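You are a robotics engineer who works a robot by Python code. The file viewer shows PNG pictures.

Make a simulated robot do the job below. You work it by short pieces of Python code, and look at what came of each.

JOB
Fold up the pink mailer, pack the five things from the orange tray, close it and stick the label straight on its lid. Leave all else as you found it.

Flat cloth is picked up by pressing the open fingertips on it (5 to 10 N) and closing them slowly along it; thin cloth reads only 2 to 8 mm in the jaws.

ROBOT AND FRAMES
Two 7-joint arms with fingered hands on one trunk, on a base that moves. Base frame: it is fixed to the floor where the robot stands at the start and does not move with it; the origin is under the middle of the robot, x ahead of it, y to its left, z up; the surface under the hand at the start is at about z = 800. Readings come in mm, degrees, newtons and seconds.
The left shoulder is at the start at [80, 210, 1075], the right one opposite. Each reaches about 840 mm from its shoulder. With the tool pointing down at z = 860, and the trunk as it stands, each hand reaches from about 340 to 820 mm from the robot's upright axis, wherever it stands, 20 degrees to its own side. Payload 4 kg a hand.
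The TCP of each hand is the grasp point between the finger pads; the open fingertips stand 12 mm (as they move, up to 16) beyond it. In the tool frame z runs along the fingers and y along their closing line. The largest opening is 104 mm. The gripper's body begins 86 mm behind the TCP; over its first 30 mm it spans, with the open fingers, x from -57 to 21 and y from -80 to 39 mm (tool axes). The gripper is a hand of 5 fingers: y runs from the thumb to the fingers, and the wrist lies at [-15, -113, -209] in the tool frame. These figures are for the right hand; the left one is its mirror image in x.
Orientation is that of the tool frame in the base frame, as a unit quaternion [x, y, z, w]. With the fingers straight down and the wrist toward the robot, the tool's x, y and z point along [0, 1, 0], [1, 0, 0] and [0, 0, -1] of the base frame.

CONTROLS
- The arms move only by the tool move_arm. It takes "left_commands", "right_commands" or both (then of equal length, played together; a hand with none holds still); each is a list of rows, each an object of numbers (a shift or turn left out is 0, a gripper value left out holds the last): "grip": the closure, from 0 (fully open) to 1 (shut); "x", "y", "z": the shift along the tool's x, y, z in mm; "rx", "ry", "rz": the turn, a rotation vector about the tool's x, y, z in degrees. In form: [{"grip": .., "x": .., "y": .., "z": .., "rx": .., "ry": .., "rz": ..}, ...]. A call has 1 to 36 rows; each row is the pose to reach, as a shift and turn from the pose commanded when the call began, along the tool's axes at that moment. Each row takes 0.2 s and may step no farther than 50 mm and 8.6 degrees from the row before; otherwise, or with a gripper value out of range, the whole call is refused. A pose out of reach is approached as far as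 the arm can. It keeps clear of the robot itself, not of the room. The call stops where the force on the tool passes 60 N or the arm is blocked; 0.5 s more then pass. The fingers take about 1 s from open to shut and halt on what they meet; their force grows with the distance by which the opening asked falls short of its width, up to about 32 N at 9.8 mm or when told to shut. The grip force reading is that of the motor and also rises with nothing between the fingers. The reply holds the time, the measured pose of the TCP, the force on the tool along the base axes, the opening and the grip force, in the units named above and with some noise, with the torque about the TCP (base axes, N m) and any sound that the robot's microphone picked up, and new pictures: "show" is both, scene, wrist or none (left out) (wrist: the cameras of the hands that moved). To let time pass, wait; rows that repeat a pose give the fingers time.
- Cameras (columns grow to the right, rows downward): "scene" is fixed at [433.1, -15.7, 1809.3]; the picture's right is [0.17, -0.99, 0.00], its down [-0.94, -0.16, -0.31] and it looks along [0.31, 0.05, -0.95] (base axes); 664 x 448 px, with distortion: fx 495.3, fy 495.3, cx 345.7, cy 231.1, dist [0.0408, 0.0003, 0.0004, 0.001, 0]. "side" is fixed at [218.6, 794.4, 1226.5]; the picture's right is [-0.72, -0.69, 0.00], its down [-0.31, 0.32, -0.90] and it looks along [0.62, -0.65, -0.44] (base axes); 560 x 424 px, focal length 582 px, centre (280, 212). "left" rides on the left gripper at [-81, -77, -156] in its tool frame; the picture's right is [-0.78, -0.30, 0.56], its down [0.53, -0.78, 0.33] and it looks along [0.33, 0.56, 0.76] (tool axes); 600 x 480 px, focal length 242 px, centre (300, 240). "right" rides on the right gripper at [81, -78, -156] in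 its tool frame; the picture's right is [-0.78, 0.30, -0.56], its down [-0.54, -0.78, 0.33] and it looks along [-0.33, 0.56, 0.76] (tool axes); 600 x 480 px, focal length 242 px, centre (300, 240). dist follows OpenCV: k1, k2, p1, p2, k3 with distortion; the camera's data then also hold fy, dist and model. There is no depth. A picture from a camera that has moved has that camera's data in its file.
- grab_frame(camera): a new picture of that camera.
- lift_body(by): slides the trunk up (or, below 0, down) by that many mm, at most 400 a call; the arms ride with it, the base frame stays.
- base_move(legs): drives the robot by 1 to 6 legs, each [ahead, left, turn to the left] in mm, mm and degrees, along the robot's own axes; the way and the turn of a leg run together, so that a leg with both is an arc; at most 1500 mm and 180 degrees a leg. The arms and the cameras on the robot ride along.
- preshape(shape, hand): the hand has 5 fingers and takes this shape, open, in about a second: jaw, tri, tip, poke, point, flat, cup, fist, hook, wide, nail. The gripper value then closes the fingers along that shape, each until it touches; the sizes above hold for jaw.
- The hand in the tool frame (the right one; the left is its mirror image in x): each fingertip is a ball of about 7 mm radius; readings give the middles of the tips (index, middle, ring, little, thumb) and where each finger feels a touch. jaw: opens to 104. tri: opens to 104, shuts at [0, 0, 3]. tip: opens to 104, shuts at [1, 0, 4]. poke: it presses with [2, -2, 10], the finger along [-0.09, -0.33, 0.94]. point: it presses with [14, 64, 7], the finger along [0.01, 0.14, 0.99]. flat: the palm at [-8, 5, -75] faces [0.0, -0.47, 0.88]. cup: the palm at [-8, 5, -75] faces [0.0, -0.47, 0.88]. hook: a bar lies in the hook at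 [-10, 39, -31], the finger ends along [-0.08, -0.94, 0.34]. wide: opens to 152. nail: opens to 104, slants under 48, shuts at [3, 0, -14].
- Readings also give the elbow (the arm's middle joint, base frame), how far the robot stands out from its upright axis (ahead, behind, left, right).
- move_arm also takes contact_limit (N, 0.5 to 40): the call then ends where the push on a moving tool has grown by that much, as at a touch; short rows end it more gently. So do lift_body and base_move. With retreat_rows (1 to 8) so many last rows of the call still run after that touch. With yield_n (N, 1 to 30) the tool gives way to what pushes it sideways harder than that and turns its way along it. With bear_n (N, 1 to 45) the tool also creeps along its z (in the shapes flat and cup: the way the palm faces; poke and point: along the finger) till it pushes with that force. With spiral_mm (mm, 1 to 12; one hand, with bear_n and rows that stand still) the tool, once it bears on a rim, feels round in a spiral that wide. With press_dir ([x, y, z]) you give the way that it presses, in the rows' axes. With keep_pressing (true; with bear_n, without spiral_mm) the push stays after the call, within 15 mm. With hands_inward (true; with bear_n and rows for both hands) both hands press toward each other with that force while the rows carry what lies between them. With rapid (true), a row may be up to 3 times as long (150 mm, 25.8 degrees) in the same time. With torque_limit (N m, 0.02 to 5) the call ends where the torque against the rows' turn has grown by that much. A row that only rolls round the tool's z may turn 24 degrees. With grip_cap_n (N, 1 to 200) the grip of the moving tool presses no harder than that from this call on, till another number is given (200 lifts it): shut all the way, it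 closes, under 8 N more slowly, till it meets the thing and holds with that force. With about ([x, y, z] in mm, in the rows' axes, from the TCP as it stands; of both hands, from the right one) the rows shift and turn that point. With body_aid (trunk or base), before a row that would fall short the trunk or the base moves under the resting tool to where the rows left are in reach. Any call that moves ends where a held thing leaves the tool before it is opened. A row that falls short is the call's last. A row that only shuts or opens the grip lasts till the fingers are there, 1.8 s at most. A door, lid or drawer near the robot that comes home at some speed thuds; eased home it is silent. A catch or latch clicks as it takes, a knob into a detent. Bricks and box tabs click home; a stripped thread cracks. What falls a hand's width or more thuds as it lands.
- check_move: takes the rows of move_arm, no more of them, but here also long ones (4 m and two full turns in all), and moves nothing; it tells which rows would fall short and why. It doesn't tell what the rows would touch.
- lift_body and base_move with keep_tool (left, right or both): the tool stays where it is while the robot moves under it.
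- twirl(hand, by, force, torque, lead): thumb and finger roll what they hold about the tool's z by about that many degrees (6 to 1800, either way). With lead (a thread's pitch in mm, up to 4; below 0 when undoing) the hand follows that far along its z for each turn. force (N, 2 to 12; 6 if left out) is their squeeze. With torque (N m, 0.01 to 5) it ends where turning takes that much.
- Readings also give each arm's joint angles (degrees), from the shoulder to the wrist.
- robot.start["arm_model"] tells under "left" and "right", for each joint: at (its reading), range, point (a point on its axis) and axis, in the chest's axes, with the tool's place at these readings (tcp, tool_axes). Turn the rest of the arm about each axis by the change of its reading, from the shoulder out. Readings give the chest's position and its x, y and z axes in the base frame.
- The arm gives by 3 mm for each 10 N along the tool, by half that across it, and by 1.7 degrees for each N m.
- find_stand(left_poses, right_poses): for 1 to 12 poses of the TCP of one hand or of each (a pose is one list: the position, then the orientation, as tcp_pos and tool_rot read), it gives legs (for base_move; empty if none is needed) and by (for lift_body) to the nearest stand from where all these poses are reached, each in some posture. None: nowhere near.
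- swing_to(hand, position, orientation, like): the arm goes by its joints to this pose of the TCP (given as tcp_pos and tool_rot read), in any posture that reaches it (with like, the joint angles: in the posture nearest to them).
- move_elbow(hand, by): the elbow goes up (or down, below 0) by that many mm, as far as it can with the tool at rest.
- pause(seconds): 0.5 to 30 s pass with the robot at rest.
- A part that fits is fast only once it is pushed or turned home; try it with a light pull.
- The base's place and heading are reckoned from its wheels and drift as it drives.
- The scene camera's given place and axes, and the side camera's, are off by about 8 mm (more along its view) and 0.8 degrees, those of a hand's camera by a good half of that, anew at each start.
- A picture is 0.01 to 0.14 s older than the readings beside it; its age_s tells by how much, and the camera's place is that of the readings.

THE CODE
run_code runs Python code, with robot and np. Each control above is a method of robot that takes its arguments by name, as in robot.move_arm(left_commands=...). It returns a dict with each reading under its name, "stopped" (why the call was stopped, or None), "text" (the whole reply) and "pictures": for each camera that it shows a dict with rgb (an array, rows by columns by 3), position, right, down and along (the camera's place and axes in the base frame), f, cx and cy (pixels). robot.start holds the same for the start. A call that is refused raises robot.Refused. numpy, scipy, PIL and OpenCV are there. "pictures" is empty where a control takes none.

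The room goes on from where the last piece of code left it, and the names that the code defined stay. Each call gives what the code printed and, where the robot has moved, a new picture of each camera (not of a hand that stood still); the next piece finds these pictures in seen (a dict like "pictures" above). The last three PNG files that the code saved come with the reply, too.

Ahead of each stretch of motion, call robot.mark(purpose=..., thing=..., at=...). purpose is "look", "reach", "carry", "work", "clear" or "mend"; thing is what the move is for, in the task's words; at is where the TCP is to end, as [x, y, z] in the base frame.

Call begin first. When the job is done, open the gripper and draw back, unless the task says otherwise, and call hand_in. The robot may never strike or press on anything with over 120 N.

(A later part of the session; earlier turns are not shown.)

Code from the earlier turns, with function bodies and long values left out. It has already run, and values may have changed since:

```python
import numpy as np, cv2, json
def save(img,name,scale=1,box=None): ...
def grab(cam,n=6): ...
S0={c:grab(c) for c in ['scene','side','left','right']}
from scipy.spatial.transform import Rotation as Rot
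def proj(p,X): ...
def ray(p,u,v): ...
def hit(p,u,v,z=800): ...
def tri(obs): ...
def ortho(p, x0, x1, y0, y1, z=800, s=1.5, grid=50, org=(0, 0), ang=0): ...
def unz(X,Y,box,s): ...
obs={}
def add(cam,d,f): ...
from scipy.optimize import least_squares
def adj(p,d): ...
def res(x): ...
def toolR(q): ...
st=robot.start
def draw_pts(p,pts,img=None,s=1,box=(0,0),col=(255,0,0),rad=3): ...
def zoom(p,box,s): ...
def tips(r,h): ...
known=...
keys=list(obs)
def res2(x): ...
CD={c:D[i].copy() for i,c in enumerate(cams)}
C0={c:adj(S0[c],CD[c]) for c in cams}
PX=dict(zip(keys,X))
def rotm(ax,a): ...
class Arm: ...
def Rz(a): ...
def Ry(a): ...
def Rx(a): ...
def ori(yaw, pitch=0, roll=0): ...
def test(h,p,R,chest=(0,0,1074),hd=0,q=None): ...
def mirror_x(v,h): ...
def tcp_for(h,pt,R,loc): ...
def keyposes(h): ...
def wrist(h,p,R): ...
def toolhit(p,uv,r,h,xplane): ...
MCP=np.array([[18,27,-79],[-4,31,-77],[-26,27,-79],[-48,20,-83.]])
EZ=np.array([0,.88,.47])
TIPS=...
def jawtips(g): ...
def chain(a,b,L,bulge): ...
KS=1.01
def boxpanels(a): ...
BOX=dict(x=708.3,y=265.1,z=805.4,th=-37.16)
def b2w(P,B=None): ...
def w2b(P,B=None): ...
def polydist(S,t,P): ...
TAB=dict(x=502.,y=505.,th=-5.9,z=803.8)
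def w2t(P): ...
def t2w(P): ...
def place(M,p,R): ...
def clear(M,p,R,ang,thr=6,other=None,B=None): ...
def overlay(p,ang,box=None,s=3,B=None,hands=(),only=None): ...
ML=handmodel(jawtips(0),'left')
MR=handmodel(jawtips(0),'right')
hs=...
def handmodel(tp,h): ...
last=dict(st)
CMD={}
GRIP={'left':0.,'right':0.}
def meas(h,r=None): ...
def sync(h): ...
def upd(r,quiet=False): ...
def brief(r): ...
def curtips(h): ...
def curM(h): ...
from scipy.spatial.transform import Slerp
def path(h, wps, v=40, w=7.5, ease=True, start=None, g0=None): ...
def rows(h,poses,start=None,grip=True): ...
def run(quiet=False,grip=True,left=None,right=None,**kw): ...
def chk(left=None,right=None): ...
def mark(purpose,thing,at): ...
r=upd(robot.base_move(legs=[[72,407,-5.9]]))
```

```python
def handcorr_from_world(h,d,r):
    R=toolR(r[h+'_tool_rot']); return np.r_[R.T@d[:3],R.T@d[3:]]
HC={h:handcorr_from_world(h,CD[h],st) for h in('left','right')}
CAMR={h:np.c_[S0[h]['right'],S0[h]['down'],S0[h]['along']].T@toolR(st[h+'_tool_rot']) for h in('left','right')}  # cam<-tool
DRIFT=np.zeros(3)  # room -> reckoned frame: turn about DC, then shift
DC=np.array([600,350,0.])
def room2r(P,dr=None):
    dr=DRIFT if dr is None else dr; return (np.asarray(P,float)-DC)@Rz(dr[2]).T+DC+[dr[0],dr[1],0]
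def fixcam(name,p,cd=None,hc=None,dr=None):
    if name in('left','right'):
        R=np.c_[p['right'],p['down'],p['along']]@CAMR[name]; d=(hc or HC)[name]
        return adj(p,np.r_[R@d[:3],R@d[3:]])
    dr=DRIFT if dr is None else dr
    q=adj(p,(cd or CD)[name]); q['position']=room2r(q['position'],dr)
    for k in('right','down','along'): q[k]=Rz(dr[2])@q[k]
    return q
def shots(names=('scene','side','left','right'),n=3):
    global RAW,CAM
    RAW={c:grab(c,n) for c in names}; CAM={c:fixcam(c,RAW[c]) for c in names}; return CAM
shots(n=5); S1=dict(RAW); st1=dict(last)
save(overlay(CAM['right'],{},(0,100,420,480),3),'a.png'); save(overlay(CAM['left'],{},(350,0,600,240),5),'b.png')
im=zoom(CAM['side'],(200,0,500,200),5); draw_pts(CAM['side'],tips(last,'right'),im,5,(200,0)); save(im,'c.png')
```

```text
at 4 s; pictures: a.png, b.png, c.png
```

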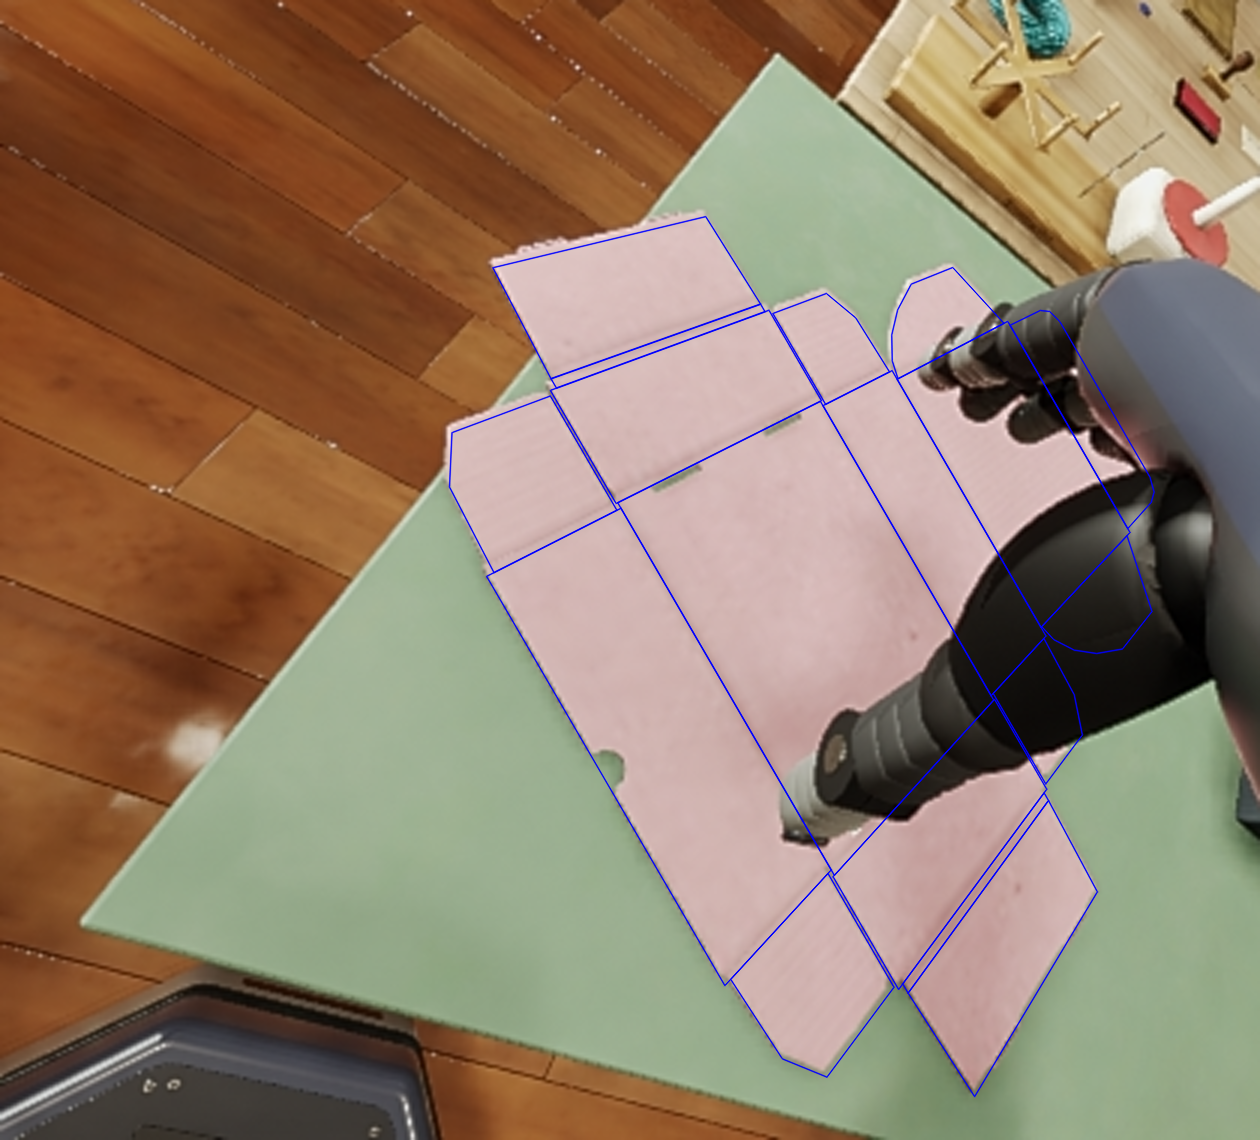

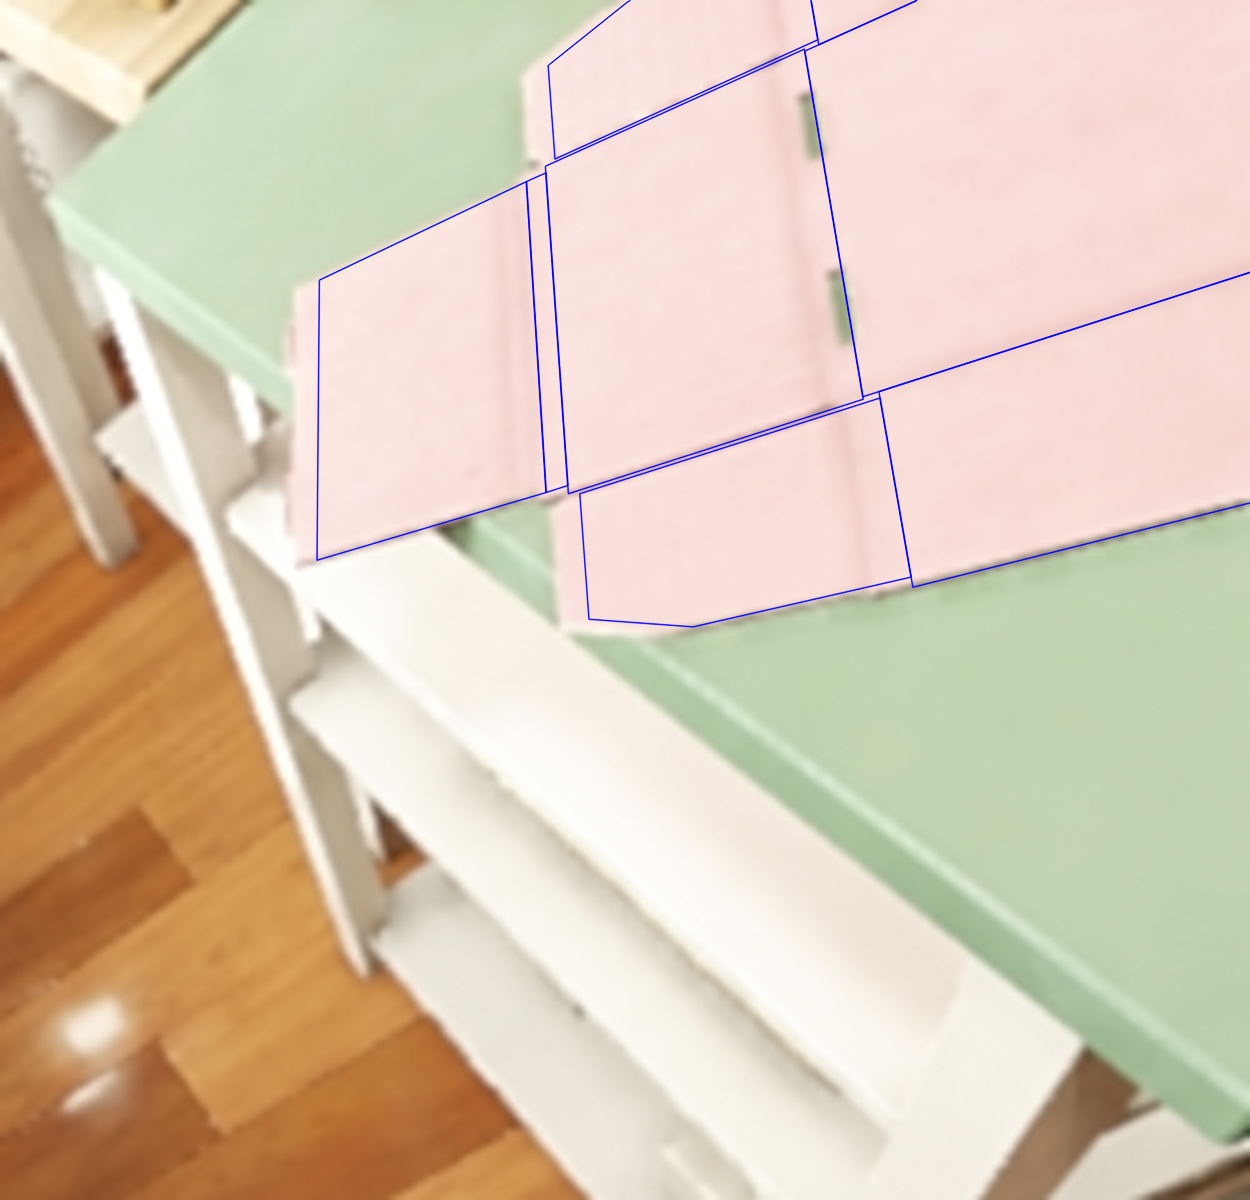

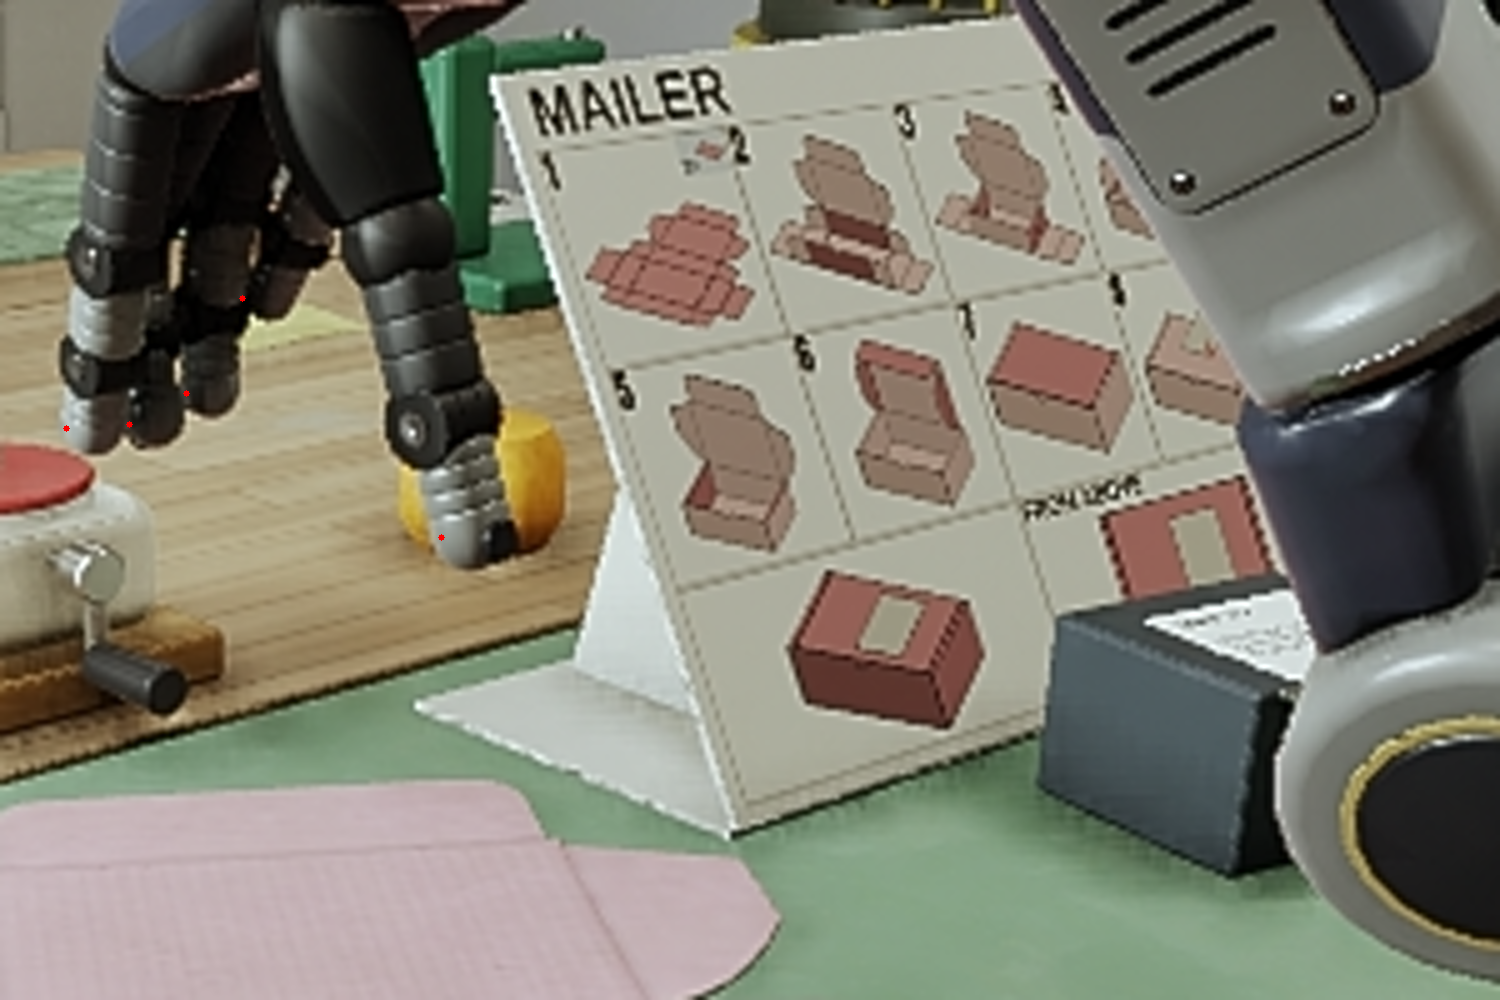

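```python
OB=[]  # (picture, camname, epoch, key, uv, sigma)
for k,d_ in obs.items():
    for c,uv in d_.items(): OB.append((S0[c],c,0,k,np.array(uv),0.5))
for k,uv in dict(sLF=(677,478),sLB=(783,424),iLF=(491,262),iLB=(706,210),eLF=(446,427),eLB=(826,289),wL=(953,263),spot=(912,635),spot2=(1018,888),iRB=(1096,891),eRF=(826,1076),nL=(594,752),nR=(615,790)).items(): OB.append((S1['right'],'right',1,k,np.array(unz(*uv,(0,100),3)),0.6))
for k,uv in dict(sLF=(840,308),sLB=(811,126),iLF=(296,566),iLB=(296,287),eLF=(561,628),eLB=(523,78)).items(): OB.append((S1['left'],'left',1,k,np.array(unz(*uv,(350,0),5)),0.6))
KN=[(S0[c],c,0,Xk,np.array(uv),sg*1.5) for c,Xk,uv,sg in known]
t1=tips(st1,'right')
for i,uv in ((0,(98,426)),(1,(157,420)),(2,(213,390)),(4,(470,535))): KN.append((S1['side'],'side',1,t1[i],np.array(unz(*uv,(200,0),5)),1.5))
def bundle(zprior=None):
    global CD,HC,DRIFT,PX
    def unpack(x):
        return {'scene':x[0:6],'side':x[6:12]},{'left':x[12:18],'right':x[18:24]},x[24:27],x[27:].reshape(-1,3)
    def f(x):
        cd,hc,dr,X=unpack(x); r=[]; cache={}
        def cam(p,c,ep):
            if id(p) not in cache: cache[id(p)]=fixcam(c,p,cd,hc,dr if ep else np.zeros(3))
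            return cache[id(p)]
        X1=room2r(X,dr)
        for p,c,ep,k,uv,sg in OB: r.append((proj(cam(p,c,ep),(X1 if ep else X)[keys.index(k)])-uv)/sg)
        for p,c,ep,Xk,uv,sg in KN: r.append((proj(cam(p,c,ep),Xk)-uv)/sg)
        r+= [x[0:3]/6,x[3:6]/.6,x[6:9]/6,x[9:12]/.6,x[12:15]/3,x[15:18]/.4,x[18:21]/3,x[21:24]/.4,dr/[10,10,1],(X[:,2]-X[:,2].mean())/0.5]
        if zprior: r.append([(X[:,2].mean()-zprior)/0.5])
        return np.concatenate(r)
    s=least_squares(f,np.r_[CD['scene'],CD['side'],HC['left'],HC['right'],DRIFT,np.array([PX[k] for k in keys]).ravel()])
    CD,HC,DRIFT,X=unpack(s.x); PX=dict(zip(keys,X))
    with np.printoptions(precision=2): print(CD,HC,DRIFT,np.sqrt(np.mean(s.fun**2)))
    X1={k:room2r(v) for k,v in PX.items()}
    ctr=np.mean([X1[k] for k in ['sLF','sLB','sRF','sRB']],0); d=(X1['sLF']+X1['sLB']-X1['sRF']-X1['sRB'])/2
    print(ctr,np.linalg.norm(d),np.degrees(np.arctan2(d[1],d[0]))-90)
    return ctr,np.linalg.norm(d),np.degrees(np.arctan2(d[1],d[0]))-90
ctr,ln,th=bundle()
BOX.update(x=ctr[0],y=ctr[1],z=ctr[2],th=th); KS=ln/224.8
CAM={c:fixcam(c,RAW[c]) for c in RAW}
zt=ctr[2]-1.6
print('corner',hit(CAM['right'],*unz(80,921,(0,100),3),zt),hit(CAM['scene'],100.5,311.5,zt),'BL',hit(CAM['right'],*unz(779,53,(0,100),3),zt),hit(CAM['scene'],211,67,zt),hit(CAM['scene'],545,446,zt))
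save(overlay(CAM['right'],{},(0,100,420,480),3),'a.png')
```

```text
{'scene': array([-8.  , -6.09,  9.47,  0.31, -0.24,  0.47]), 'side': array([ 3.41, -4.67,  0.77, -0.16,  0.65, -0.28])} {'left': array([ 4.38, -0.84,  4.57,  0.63,  0.17,  0.35]), 'right': array([-3.2 , -0.24,  8.03,  0.04, -0.07, -0.08])} [ 3.53  4.45 -0.07] 0.7075970898269841
[712.5 269.7 804.9] 227.9589982514697 -37.22341792668544
corner [507.7 510.1 803.3] [505.6 509.4 803.3] BL [1120.4  446.3  803.3] [1118.5  443.8  803.3] [ 414.  -391.3  803.3]
at 4 s; pictures: a.png
```

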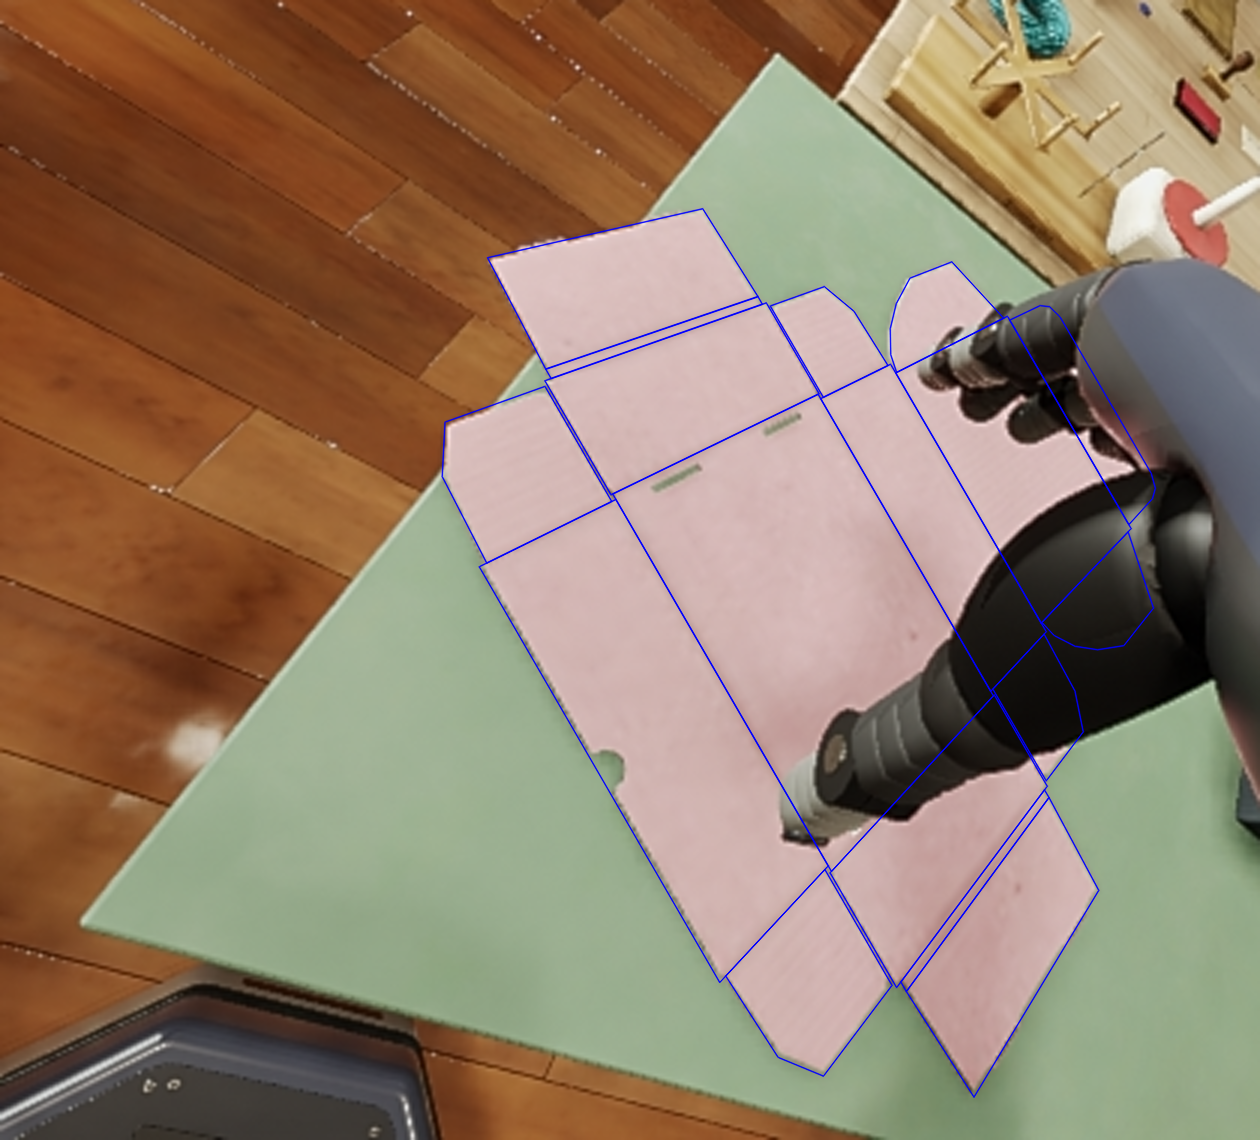

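```python
TAB.update(x=506.5,y=509.7,th=-5.9,z=803.3)
def bori(yaw,pitch=0,roll=0,B=None): return ori((B or BOX)['th']+yaw,pitch,roll)
A_=t2w([75,119,0]); POSE_A=dict(x=A_[0],y=A_[1],z=BOX['z'],th=TAB['th']+15); print(POSE_A)
HOLD=[5,-15]
p1=b2w([*HOLD,30]); R1=bori(70)
ps=path('right',[(p1+[0,0,70],bori(60)),(p1,R1)],v=45)
chk(right=ps+[(b2w([*HOLD,11]),R1,0),(b2w([*HOLD,11],POSE_A),bori(70,B=POSE_A),0)])
mark('reach','pink mailer',p1-[0,0,20])
r=upd(robot.preshape(shape='flat',hand='left'),True); print(r['left_fingertips'],r['left_finger_gap'])
TIPS['flat']=curtips('left')
run(right=ps)
r=run(right=path('right',[(p1-[0,0,32],R1)],v=4,ease=False),contact_limit=3)
print(r['right_fingertips'],tips(r,'right')[:,2])
```

```text
{'x': np.float64(568.8703994061057), 'y': np.float64(383.62092450401275), 'z': np.float64(804.910750717152), 'th': 9.1}
check: every row is in reach
right fingertips at the last pose, as now bent (base frame): [[580.0, 426.0, 814.0], [597.0, 423.0, 813.0], [613.0, 420.0, 817.0], [628.0, 415.0, 836.0], [563.0, 310.0, 815.0]]
[[-11.5, 91.0, -19.0], [11.6, 101.2, -15.6], [32.0, 91.6, -17.5], [53.8, 71.8, -31.7], [-45.6, 52.4, -45.2]] 0.1
t 8.1 stopped: None
  left box [-431.3  298.3  230.1] w [549.5, 768.1, 1035.0] F [0.5, -0.1, 0.1] gap 0.1 gf 0.0 elb [309.3, 841.2, 978.3]
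  right box [  5.3 -16.   31.3] w [707.0, 253.7, 836.2] F [0.6, -1.3, -0.4] gap 103.8 gf 0.2 elb [352.7, 134.4, 908.1]
  > right joints allow a turn about the tool's z of: [130.0, -70.0]
t 10.1 stopped: stopped in row 8 (right hand): the force on the tool changed by as much as was asked; the commanded pose now lies on the row's line, as far along as the tool got
  left box [-431.2  298.3  230. ] w [549.6, 768.0, 1034.9] F [-0.4, 0.3, 0.4] gap 0.1 gf 0.0 elb [309.3, 841.2, 978.3]
  right box [  5.2 -16.5  10. ] w [706.6, 253.4, 814.9] F [0.2, 0.0, 0.5] gap 103.8 gf 0.0 elb [345.0, 134.7, 897.8]
  > right_touch: [-, [-6.8, 61.6, 12.2], -, -, -]
  > right joints allow a turn about the tool's z of: [130.0, -60.0]
  > stopped in row 8 (right hand): the force on the tool changed by as much as was asked; the commanded pose now lies on the row's line, as far along as the tool got
[[6.3, 58.6, 2.8], [-11.7, 59.6, 5.0], [-27.3, 58.8, 0.4], [-42.6, 57.3, -19.2], [0.5, -59.0, 1.9]] [812.3 810.2 814.9 834.5 812.7]
at 10 s; pictures: scene, right, left, side
```

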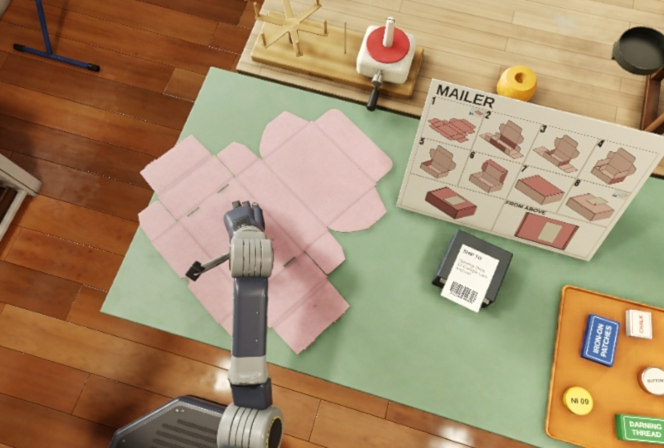

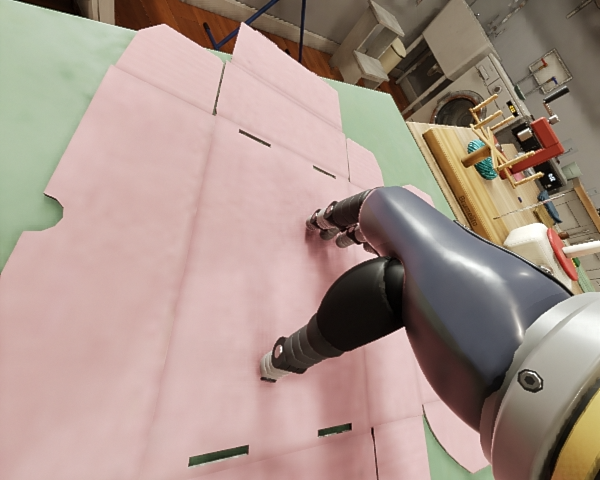

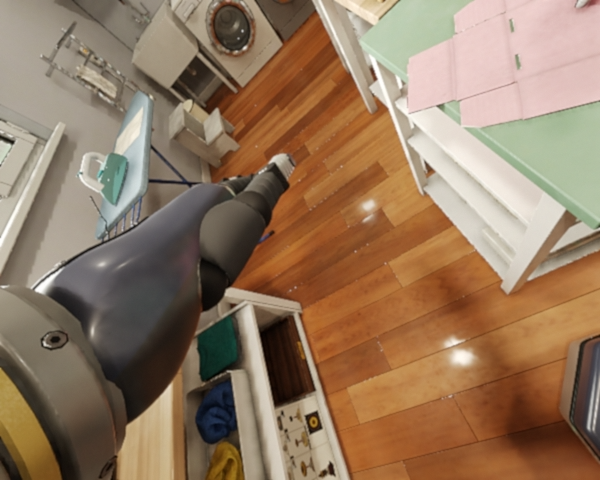

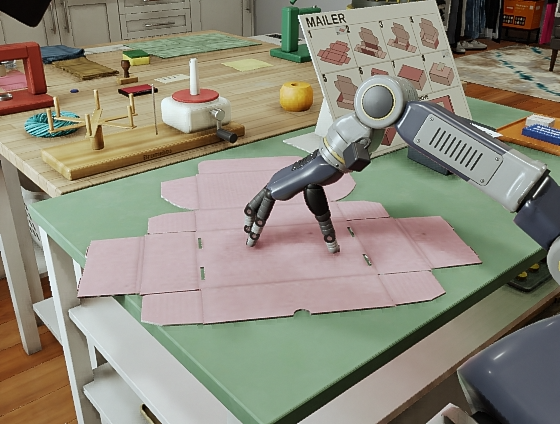

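```python
shots(n=5); S2=dict(RAW); st2=dict(last)
save(zoom(RAW['right'],(0,0,400,240),4),'a.png'); save(zoom(RAW['right'],(140,340,500,480),4),'b.png')
im=zoom(CAM['side'],(220,170,380,280),8); draw_pts(CAM['side'],tips(last,'right'),im,8,(220,170)); save(im,'c.png')
```

```text
at 10 s; pictures: a.png, b.png, c.png
```

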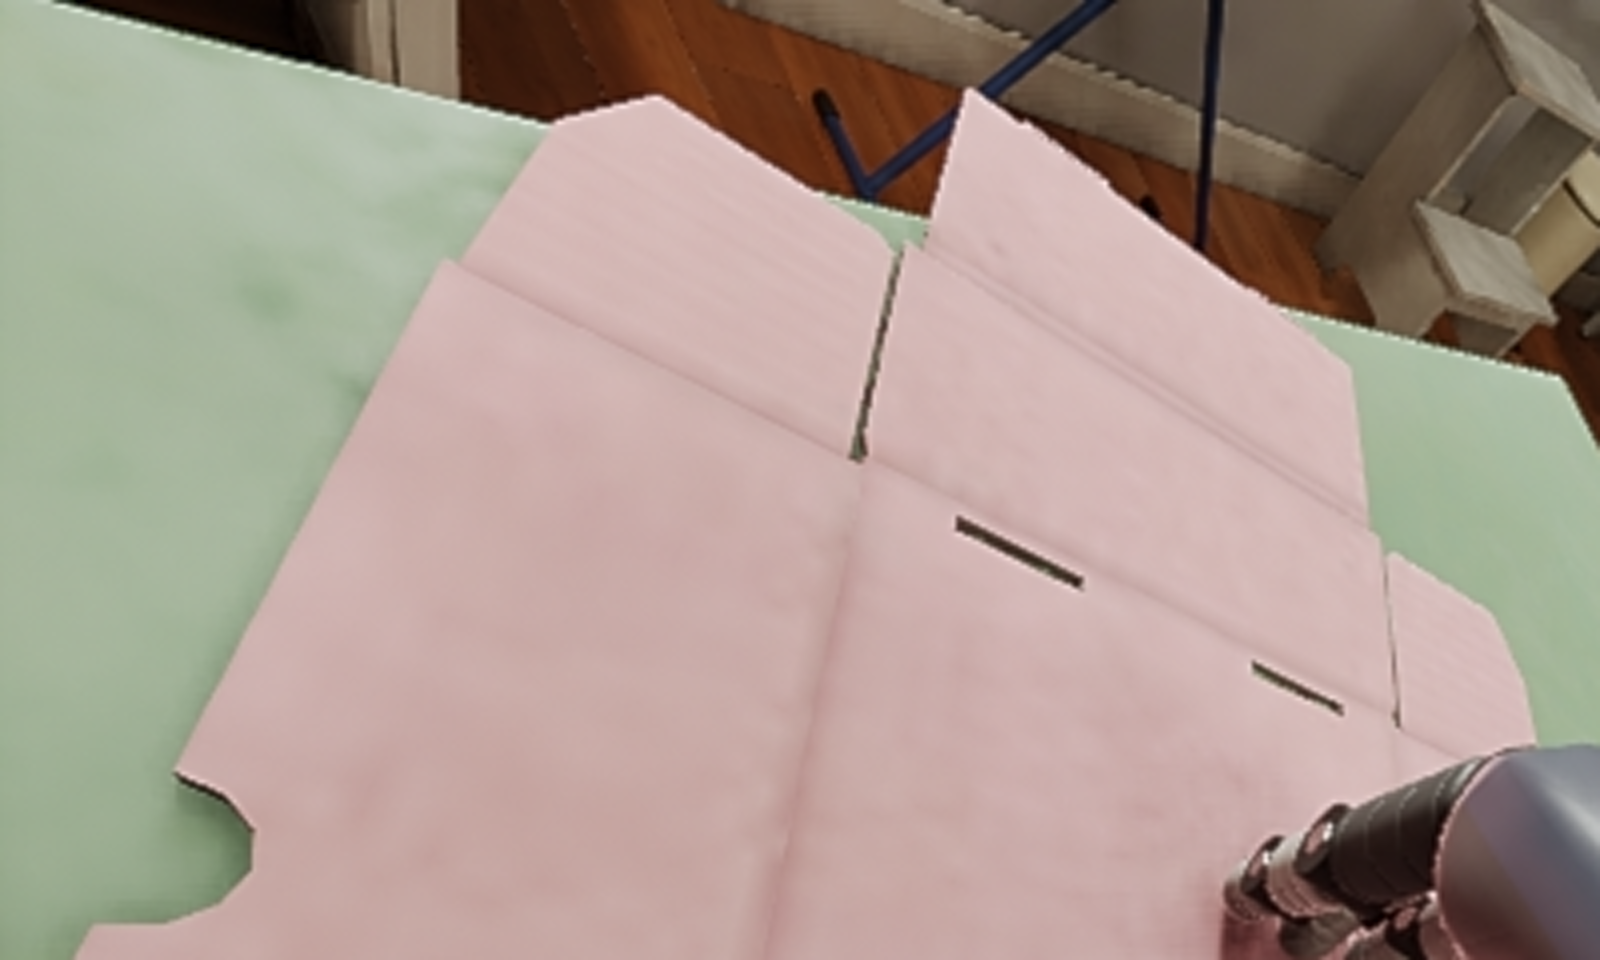

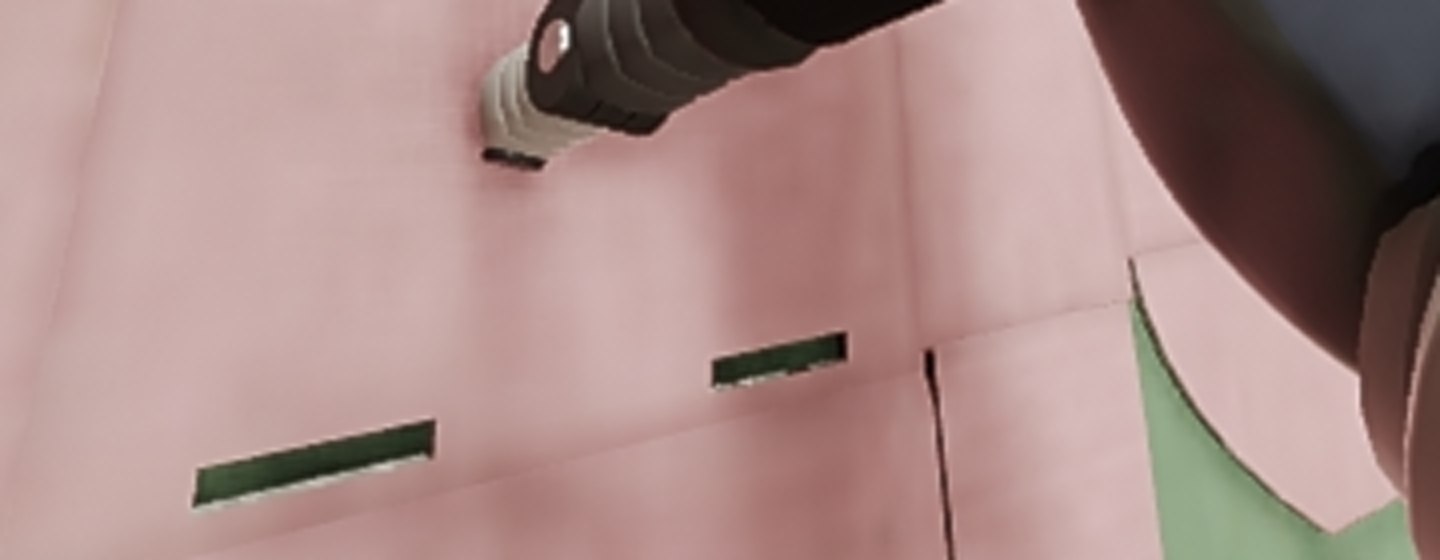

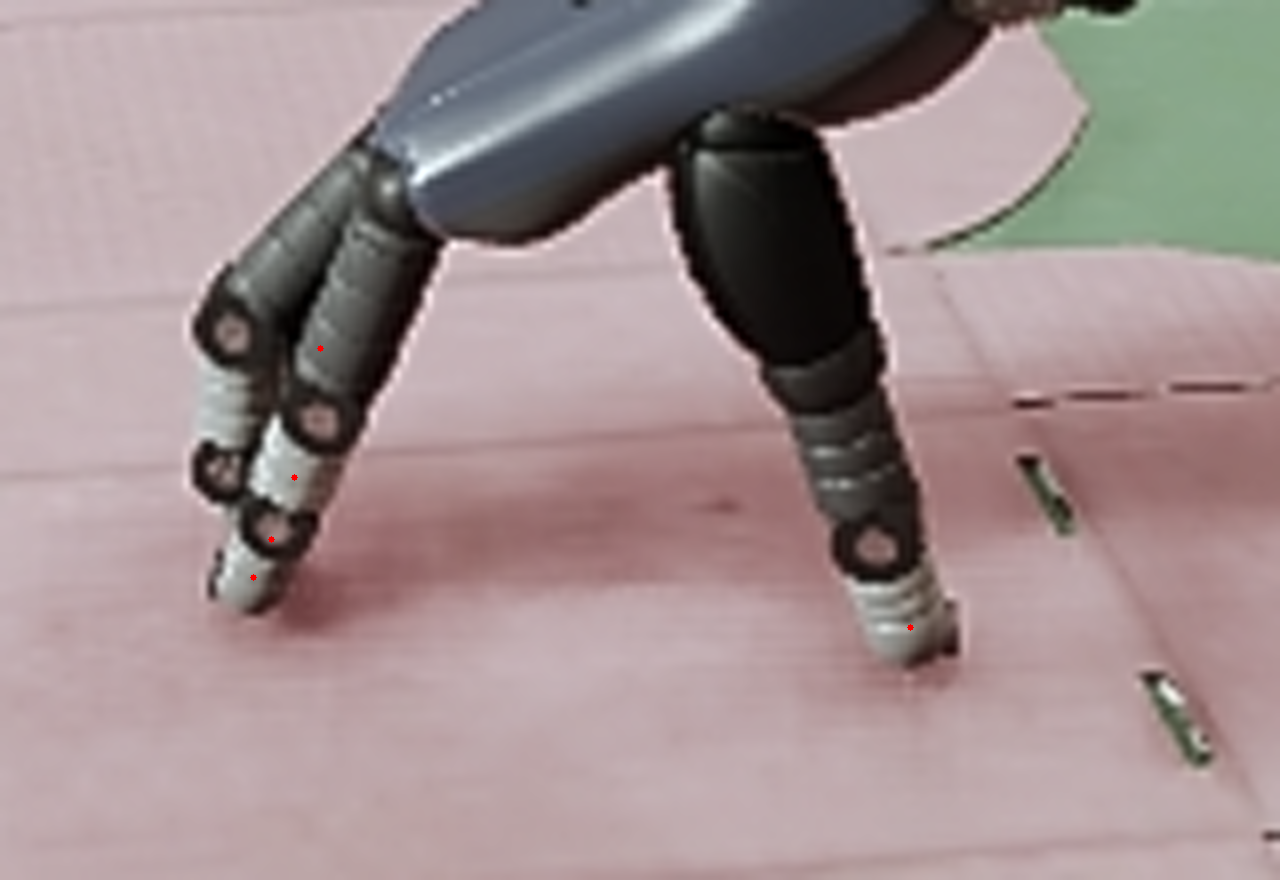

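```python
for k,uv in dict(sLF=(1023,554),sLB=(1299,688),iLF=(968,87),iLB=(1349,364),eLF=(657,94),eLB=(1492,612),nL=(174,772),nR=(90,926),FL=(858,459),BL=(1399,724)).items(): OB.append((S2['right'],'right',1,k,np.array(unz(*uv,(0,0),4)),0.6))
for k,uv in dict(sRF=(320,464),sRB=(782,360),BR=(929,350)).items(): OB.append((S2['right'],'right',1,k,np.array(unz(*uv,(140,340),4)),0.8))
t2=tips(st2,'right')
for i,uv in ((0,(247,580)),(4,(905,627))): KN.append((S2['side'],'side',1,t2[i],np.array(unz(*uv,(220,170),8)),0.8))
ctr,ln,th=bundle(zprior=802.5)
BOX.update(x=ctr[0],y=ctr[1],z=802.5,th=th); KS=ln/224.8; print(KS)
CAM={c:fixcam(c,RAW[c]) for c in RAW}
zt=800.8; c1=fixcam('right',S1['right'])
a_,b_=hit(c1,*unz(80,921,(0,100),3),zt),hit(CAM['scene'],100.5,311.5,zt); print('corner',a_,b_,'BL',hit(c1,*unz(779,53,(0,100),3),zt),hit(CAM['scene'],211,67,zt),hit(CAM['scene'],545,446,zt))
TAB.update(x=(a_[0]+b_[0])/2,y=(a_[1]+b_[1])/2,z=zt)
A_=t2w([75,119,0]); POSE_A=dict(x=A_[0],y=A_[1],z=BOX['z'],th=TAB['th']+15); print(POSE_A)
sync('right'); p0,R0=CMD['right']; pb=w2b(p0); Rb=Rz(-BOX['th'])@R0; print(pb)
Rb2=ori(70,1.3)
wps=[(b2w(pb),Rz(BOX['th'])@Rb2)]
for t in np.linspace(0,1,7)[1:]:
    Bt={k:BOX[k]+(POSE_A[k]-BOX[k])*t for k in BOX}; wps.append((b2w(pb,Bt),Rz(Bt['th'])@Rb2))
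ps=[(wps[0][0],wps[0][1],0.)]*3+path('right',wps[1:],v=14,w=3.5,start=wps[0])
print(len(ps)); chk(right=ps)
mark('work','pink mailer',wps[-1][0])
r=run(right=ps,bear_n=6)
shots(); save(overlay(CAM['scene'],{},(0,90,420,448),3,B=POSE_A),'a.png'); save(overlay(CAM['side'],{},None,2,B=POSE_A),'b.png')
```

```text
{'scene': array([-8.15, -7.07, 14.62,  0.2 , -0.3 ,  0.49]), 'side': array([ 2.01, -2.09,  1.75, -0.16,  0.67, -0.2 ])} {'left': array([ 4.4 , -0.77,  4.73,  0.62,  0.11,  0.33]), 'right': array([-4.24,  1.36,  7.31,  0.09, -0.18, -0.06])} [2.64 1.46 0.01] 0.7390500984820064
[714.7 266.1 802.4] 229.4080314322552 -37.108253757767706
1.0204983604637687
corner [508.1 508.6 800.8] [505.7 506.9 800.8] BL [1124.9  444.2  800.8] [1123.2  442.4  800.8] [ 415.1 -400.5  800.8]
{'x': np.float64(569.2554746040443), 'y': np.float64(381.66041182500066), 'z': 802.5, 'th': 9.1}
[  1.2 -15.1  12.4]
18
check: every row is in reach
right fingertips at the last pose, as now bent (base frame): [[576.0, 424.0, 813.0], [593.0, 422.0, 812.0], [610.0, 419.0, 816.0], [624.0, 413.0, 835.0], [561.0, 308.0, 811.0]]
t 14.2 stopped: None
  left box [-434.6  300.5  232.7] w [549.4, 768.0, 1035.2] F [0.2, 0.0, 0.2] gap 0.1 gf 0.0 elb [309.3, 841.2, 978.3]
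  right box [-173.3   -7.2    7.8] w [572.2, 365.0, 810.3] F [1.7, -1.4, 4.4] gap 104.1 gf 0.0 elb [318.3, 152.1, 874.8]
  > right_touch: [-, -, -, -, [0.1, -61.4, 6.2]]
  > right joints allow a turn about the tool's z of: [240.0, -130.0]
at 14 s; pictures: scene, right, side, a.png, b.png
```

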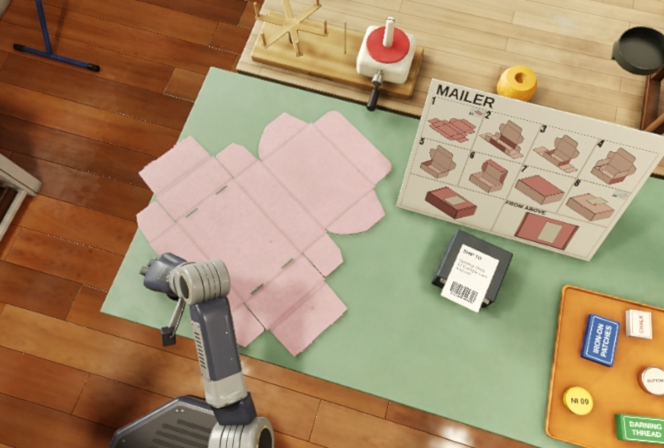

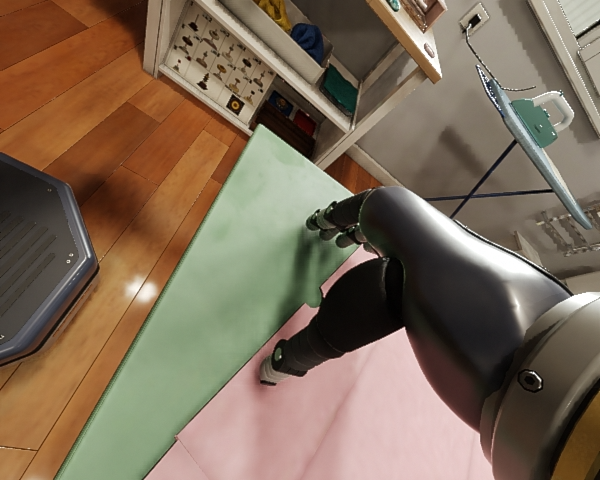

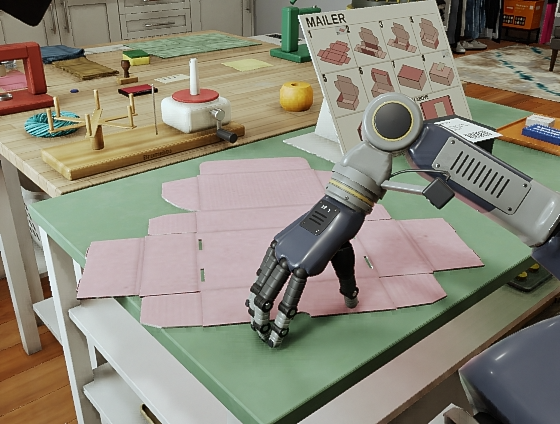

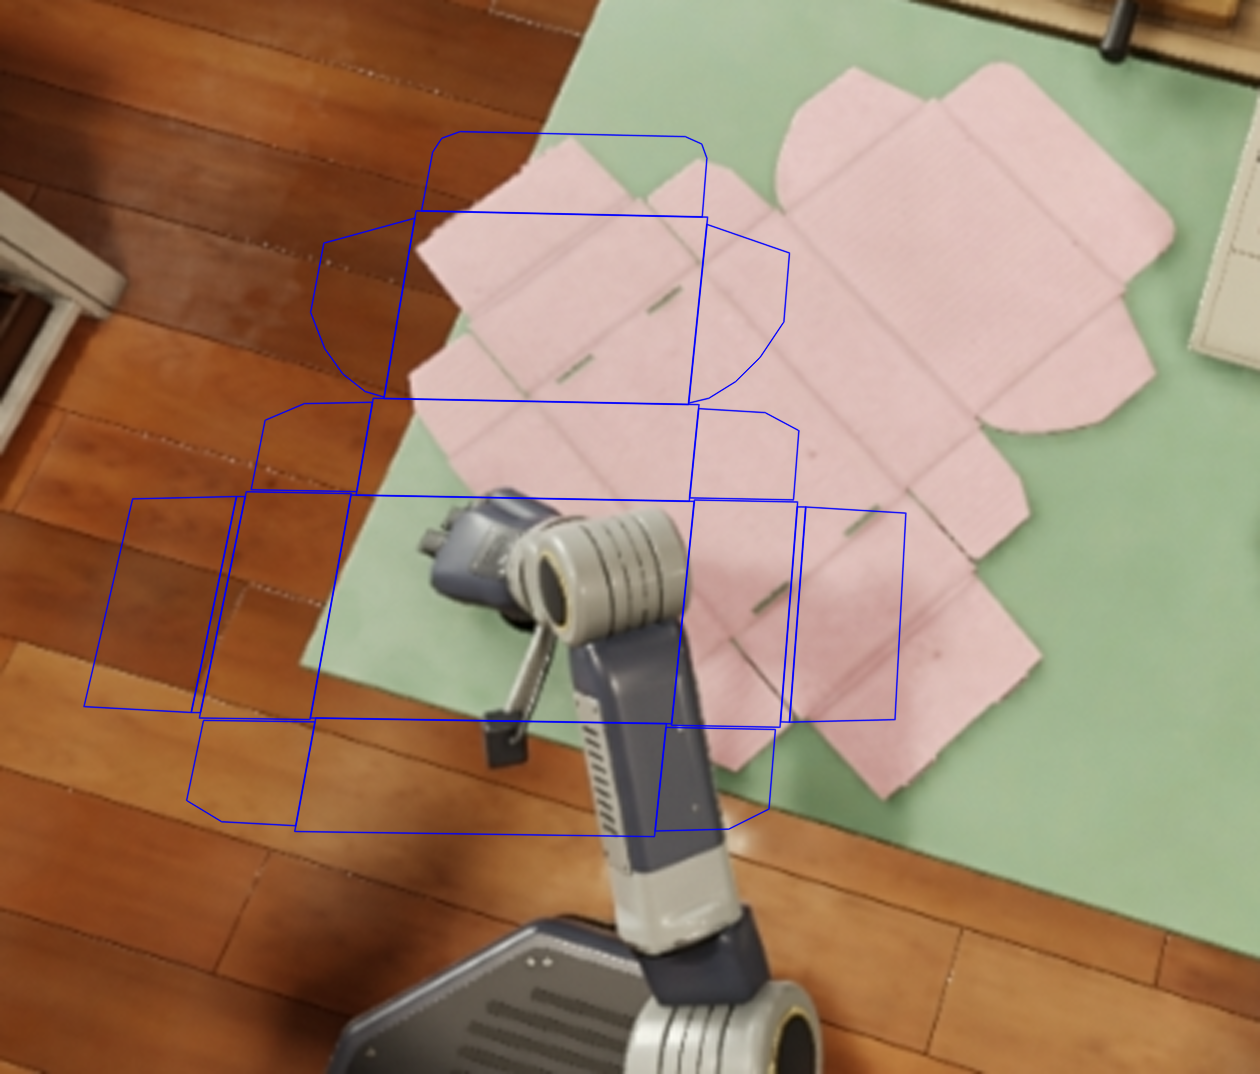

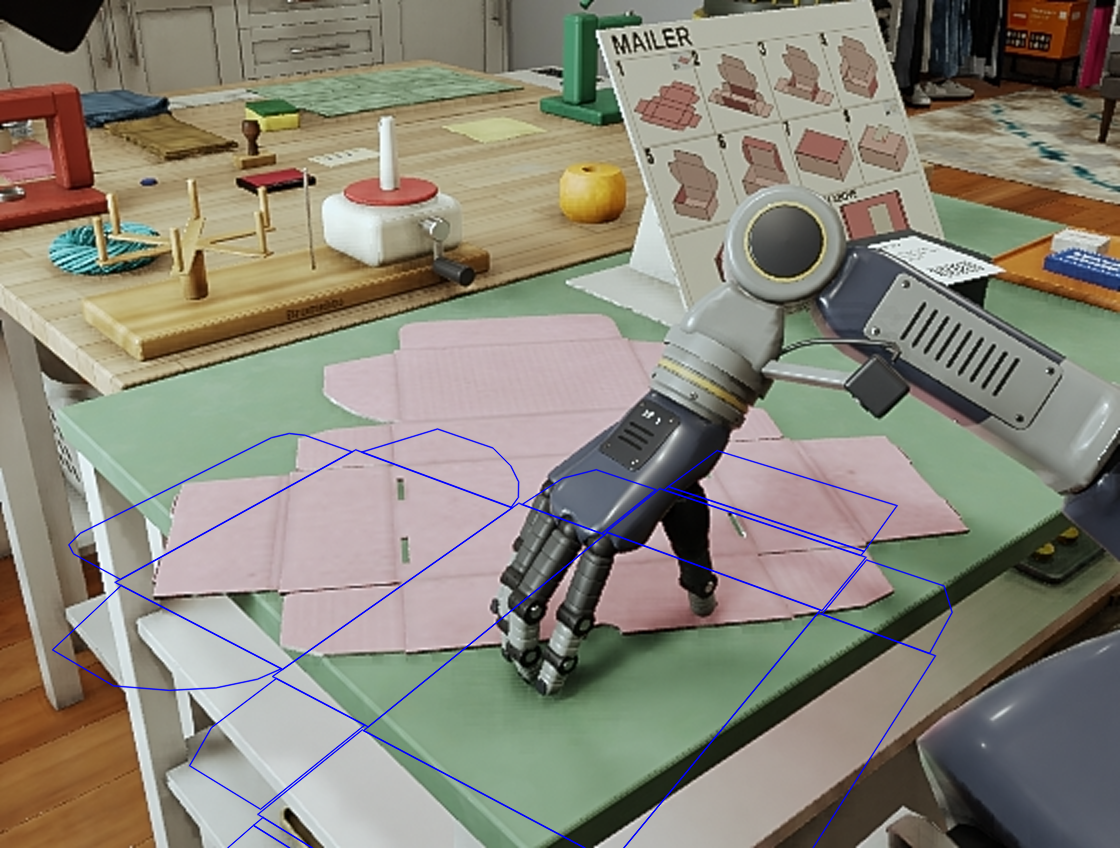

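```python
LP=dict(sLF=('base',-40.5,112.4),sLB=('base',40.5,112.4),sRF=('base',-40.5,-112.4),sRB=('base',40.5,-112.4),iLF=('IL',-71,267),iLB=('IL',71,267),iRF=('IR',-71,-267),iRB=('IR',71,-267),
 wR=('wR',268,-171),wL=('wL',268,171),wL2=('wL',213,171),wR2=('wR',213,-171),eLF=('eFL',-130,188),eLB=('eBL',130,188),eRF=('eFR',-130,-188),eRB=('eBR',130,-188),
 eLF2=('eFL',-143,163),eLB2=('eBL',143,163),eRF2=('eFR',-143,-163),eRB2=('eBR',143,-163),eLF0=('eFL',-80,188),eLB0=('eBL',80,188),eRF0=('eFR',-80,-188),eRB0=('eBR',80,-188),
 nL=('F',-148.5,10.5),nR=('F',-148.5,-10.5),fL=('F',-148.5,115.5),fR=('F',-148.5,-115.5),bL=('B',148,115.5),bR=('B',148,-115.5),lidL=('lid',296,108),lidR=('lid',296,-108),hL=('lid',149,108),hR=('lid',149,-108),
 tL=('tuck',363,85),tR=('tuck',363,-85),oLF=('SL',-77.5,191),oLB=('SL',77.5,191),oRF=('SR',-77.5,-191),oRB=('SR',77.5,-191),
 FL=('base',-78,116.5),FR=('base',-78,-116.5),BL=('base',78,116.5),BR=('base',78,-116.5),spot=('base',45,-52),spot2=('IR',18.5,-218.5))
ANG={}
def mpt(k,ang=None,B=None,pan=None):
    n,x,y=LP[k] if isinstance(k,str) else k; t=(pan or boxpanels(ANG if ang is None else ang))[n][0]
    return b2w(t[0]@np.array([x*KS,y*KS,0])+t[1],B)
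def fit(ob,free=('x','y','th'),commit=True):
    # ob: list of (cam, box, scale, {key:(X,Y)})
    def unp(x):
        B=dict(BOX); a=dict(ANG)
        for k,v in zip(free,x): (B if k in B else a)[k]=float(v)
        return B,a
    def f(x):
        B,a=unp(x); pan=boxpanels(a)
        return np.concatenate([proj(CAM[c],mpt(k,a,B,pan))-unz(*uv,bx,s) for c,bx,s,d in ob for k,uv in d.items()])
    s_=least_squares(f,[BOX[k] if k in BOX else ANG.get(k,0.) for k in free],loss='soft_l1'); B,a=unp(s_.x)
    print({k:round(float(v),1) for k,v in zip(free,s_.x)},'res',{c[:2]+':'+str(k):tuple(np.round(e,1).tolist()) for (c,k),e in zip([(c,k) for c,bx,s,d in ob for k in d],s_.fun.reshape(-1,2)) if np.abs(e).max()>1.5})
    if commit: BOX.update(B); ANG.update(a)
fit([('scene',(0,90),3,dict(sLF=(575,368),sLB=(664,300),sRF=(771,598),sRB=(863,520),iLF=(416,249),iRF=(886,799),iRB=(1043,657),wR=(1156,373),wL=(854,66))),('side',(0,0),2,dict(iLF=(154,597),iLB=(181,482),iRF=(968,531),sLF=(404,549),sLB=(401,489)))])
PIN=np.array([-54,253,-1.]); print('pinch',b2w(PIN),w2t(b2w(PIN)),'end',b2w(PIN,POSE_A))
Mj=handmodel(jawtips(0.65),'left')
for yaw in(-45,-55,-65):
  for pit in(65,75):
    R=ori(yaw,pit); p=b2w(PIN)-R[:,2]*2
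    for dz in (0,-60):
        q,e,ea,P=test('left',p,R,np.array(last['chest position'])+[0,0,dz],-5.6)
        print(yaw,pit,dz,q,e,round(np.linalg.norm(P[5]-P[1])),clear(Mj,p,R,ANG,thr=15))
```

```text
{'x': 710.5, 'y': 269.0, 'th': -37.5} res {}
pinch [821.8 502.6 801.5] [313.7 -27.2   0.7] end [475.9 622.9 801.5]
-45 65 0 [  13.6   44.8    8.2   19.8  111.1  -66.2 -125. ] 0.0 584 IL-th3:11
-45 65 -60 [  15.1   40.1    0.6   39.2  110.7  -59.  -110.3] 0.0 552 IL-th3:11
-45 75 0 [  14.1   50.8   17.2    2.   113.1  -76.4 -138.9] 5.4 599 IL-th2:14
-45 75 -60 [  11.    43.9   14.2   25.4  113.9  -70.2 -123.9] 0.0 577 IL-th2:14
-55 65 0 [  17.    55.7    5.4    2.   107.9  -75.2 -127.6] 7.0 599 IL-th3:11
-55 65 -60 [  17.    51.9    2.2   19.4  107.6  -72.9 -114. ] 0.0 585 IL-th3:11
-55 75 0 [  16.1   52.8   11.3    2.   110.8  -78.8 -132.2] 17.7 599 IL-th2:14
-55 75 -60 [  16.4   57.3   11.8    2.   109.6  -81.4 -127.5] 3.5 599 IL-th2:14
-65 65 0 [  18.    57.6    1.4    2.   105.4  -78.4 -123.3] 21.3 599 IL-th2:10
-65 65 -60 [  18.3   62.3    1.8    2.   104.4  -81.4 -118.1] 9.0 599 IL-th2:10
-65 75 0 [  17.3   54.7    7.3    2.   108.1  -81.5 -126.9] 30.9 599 IL-th2:13
-65 75 -60 [  17.5   59.1    7.9    2.   107.5  -84.2 -122.2] 17.5 599 IL-th2:13
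at 14 s; pictures: none, as the robot has not moved
```

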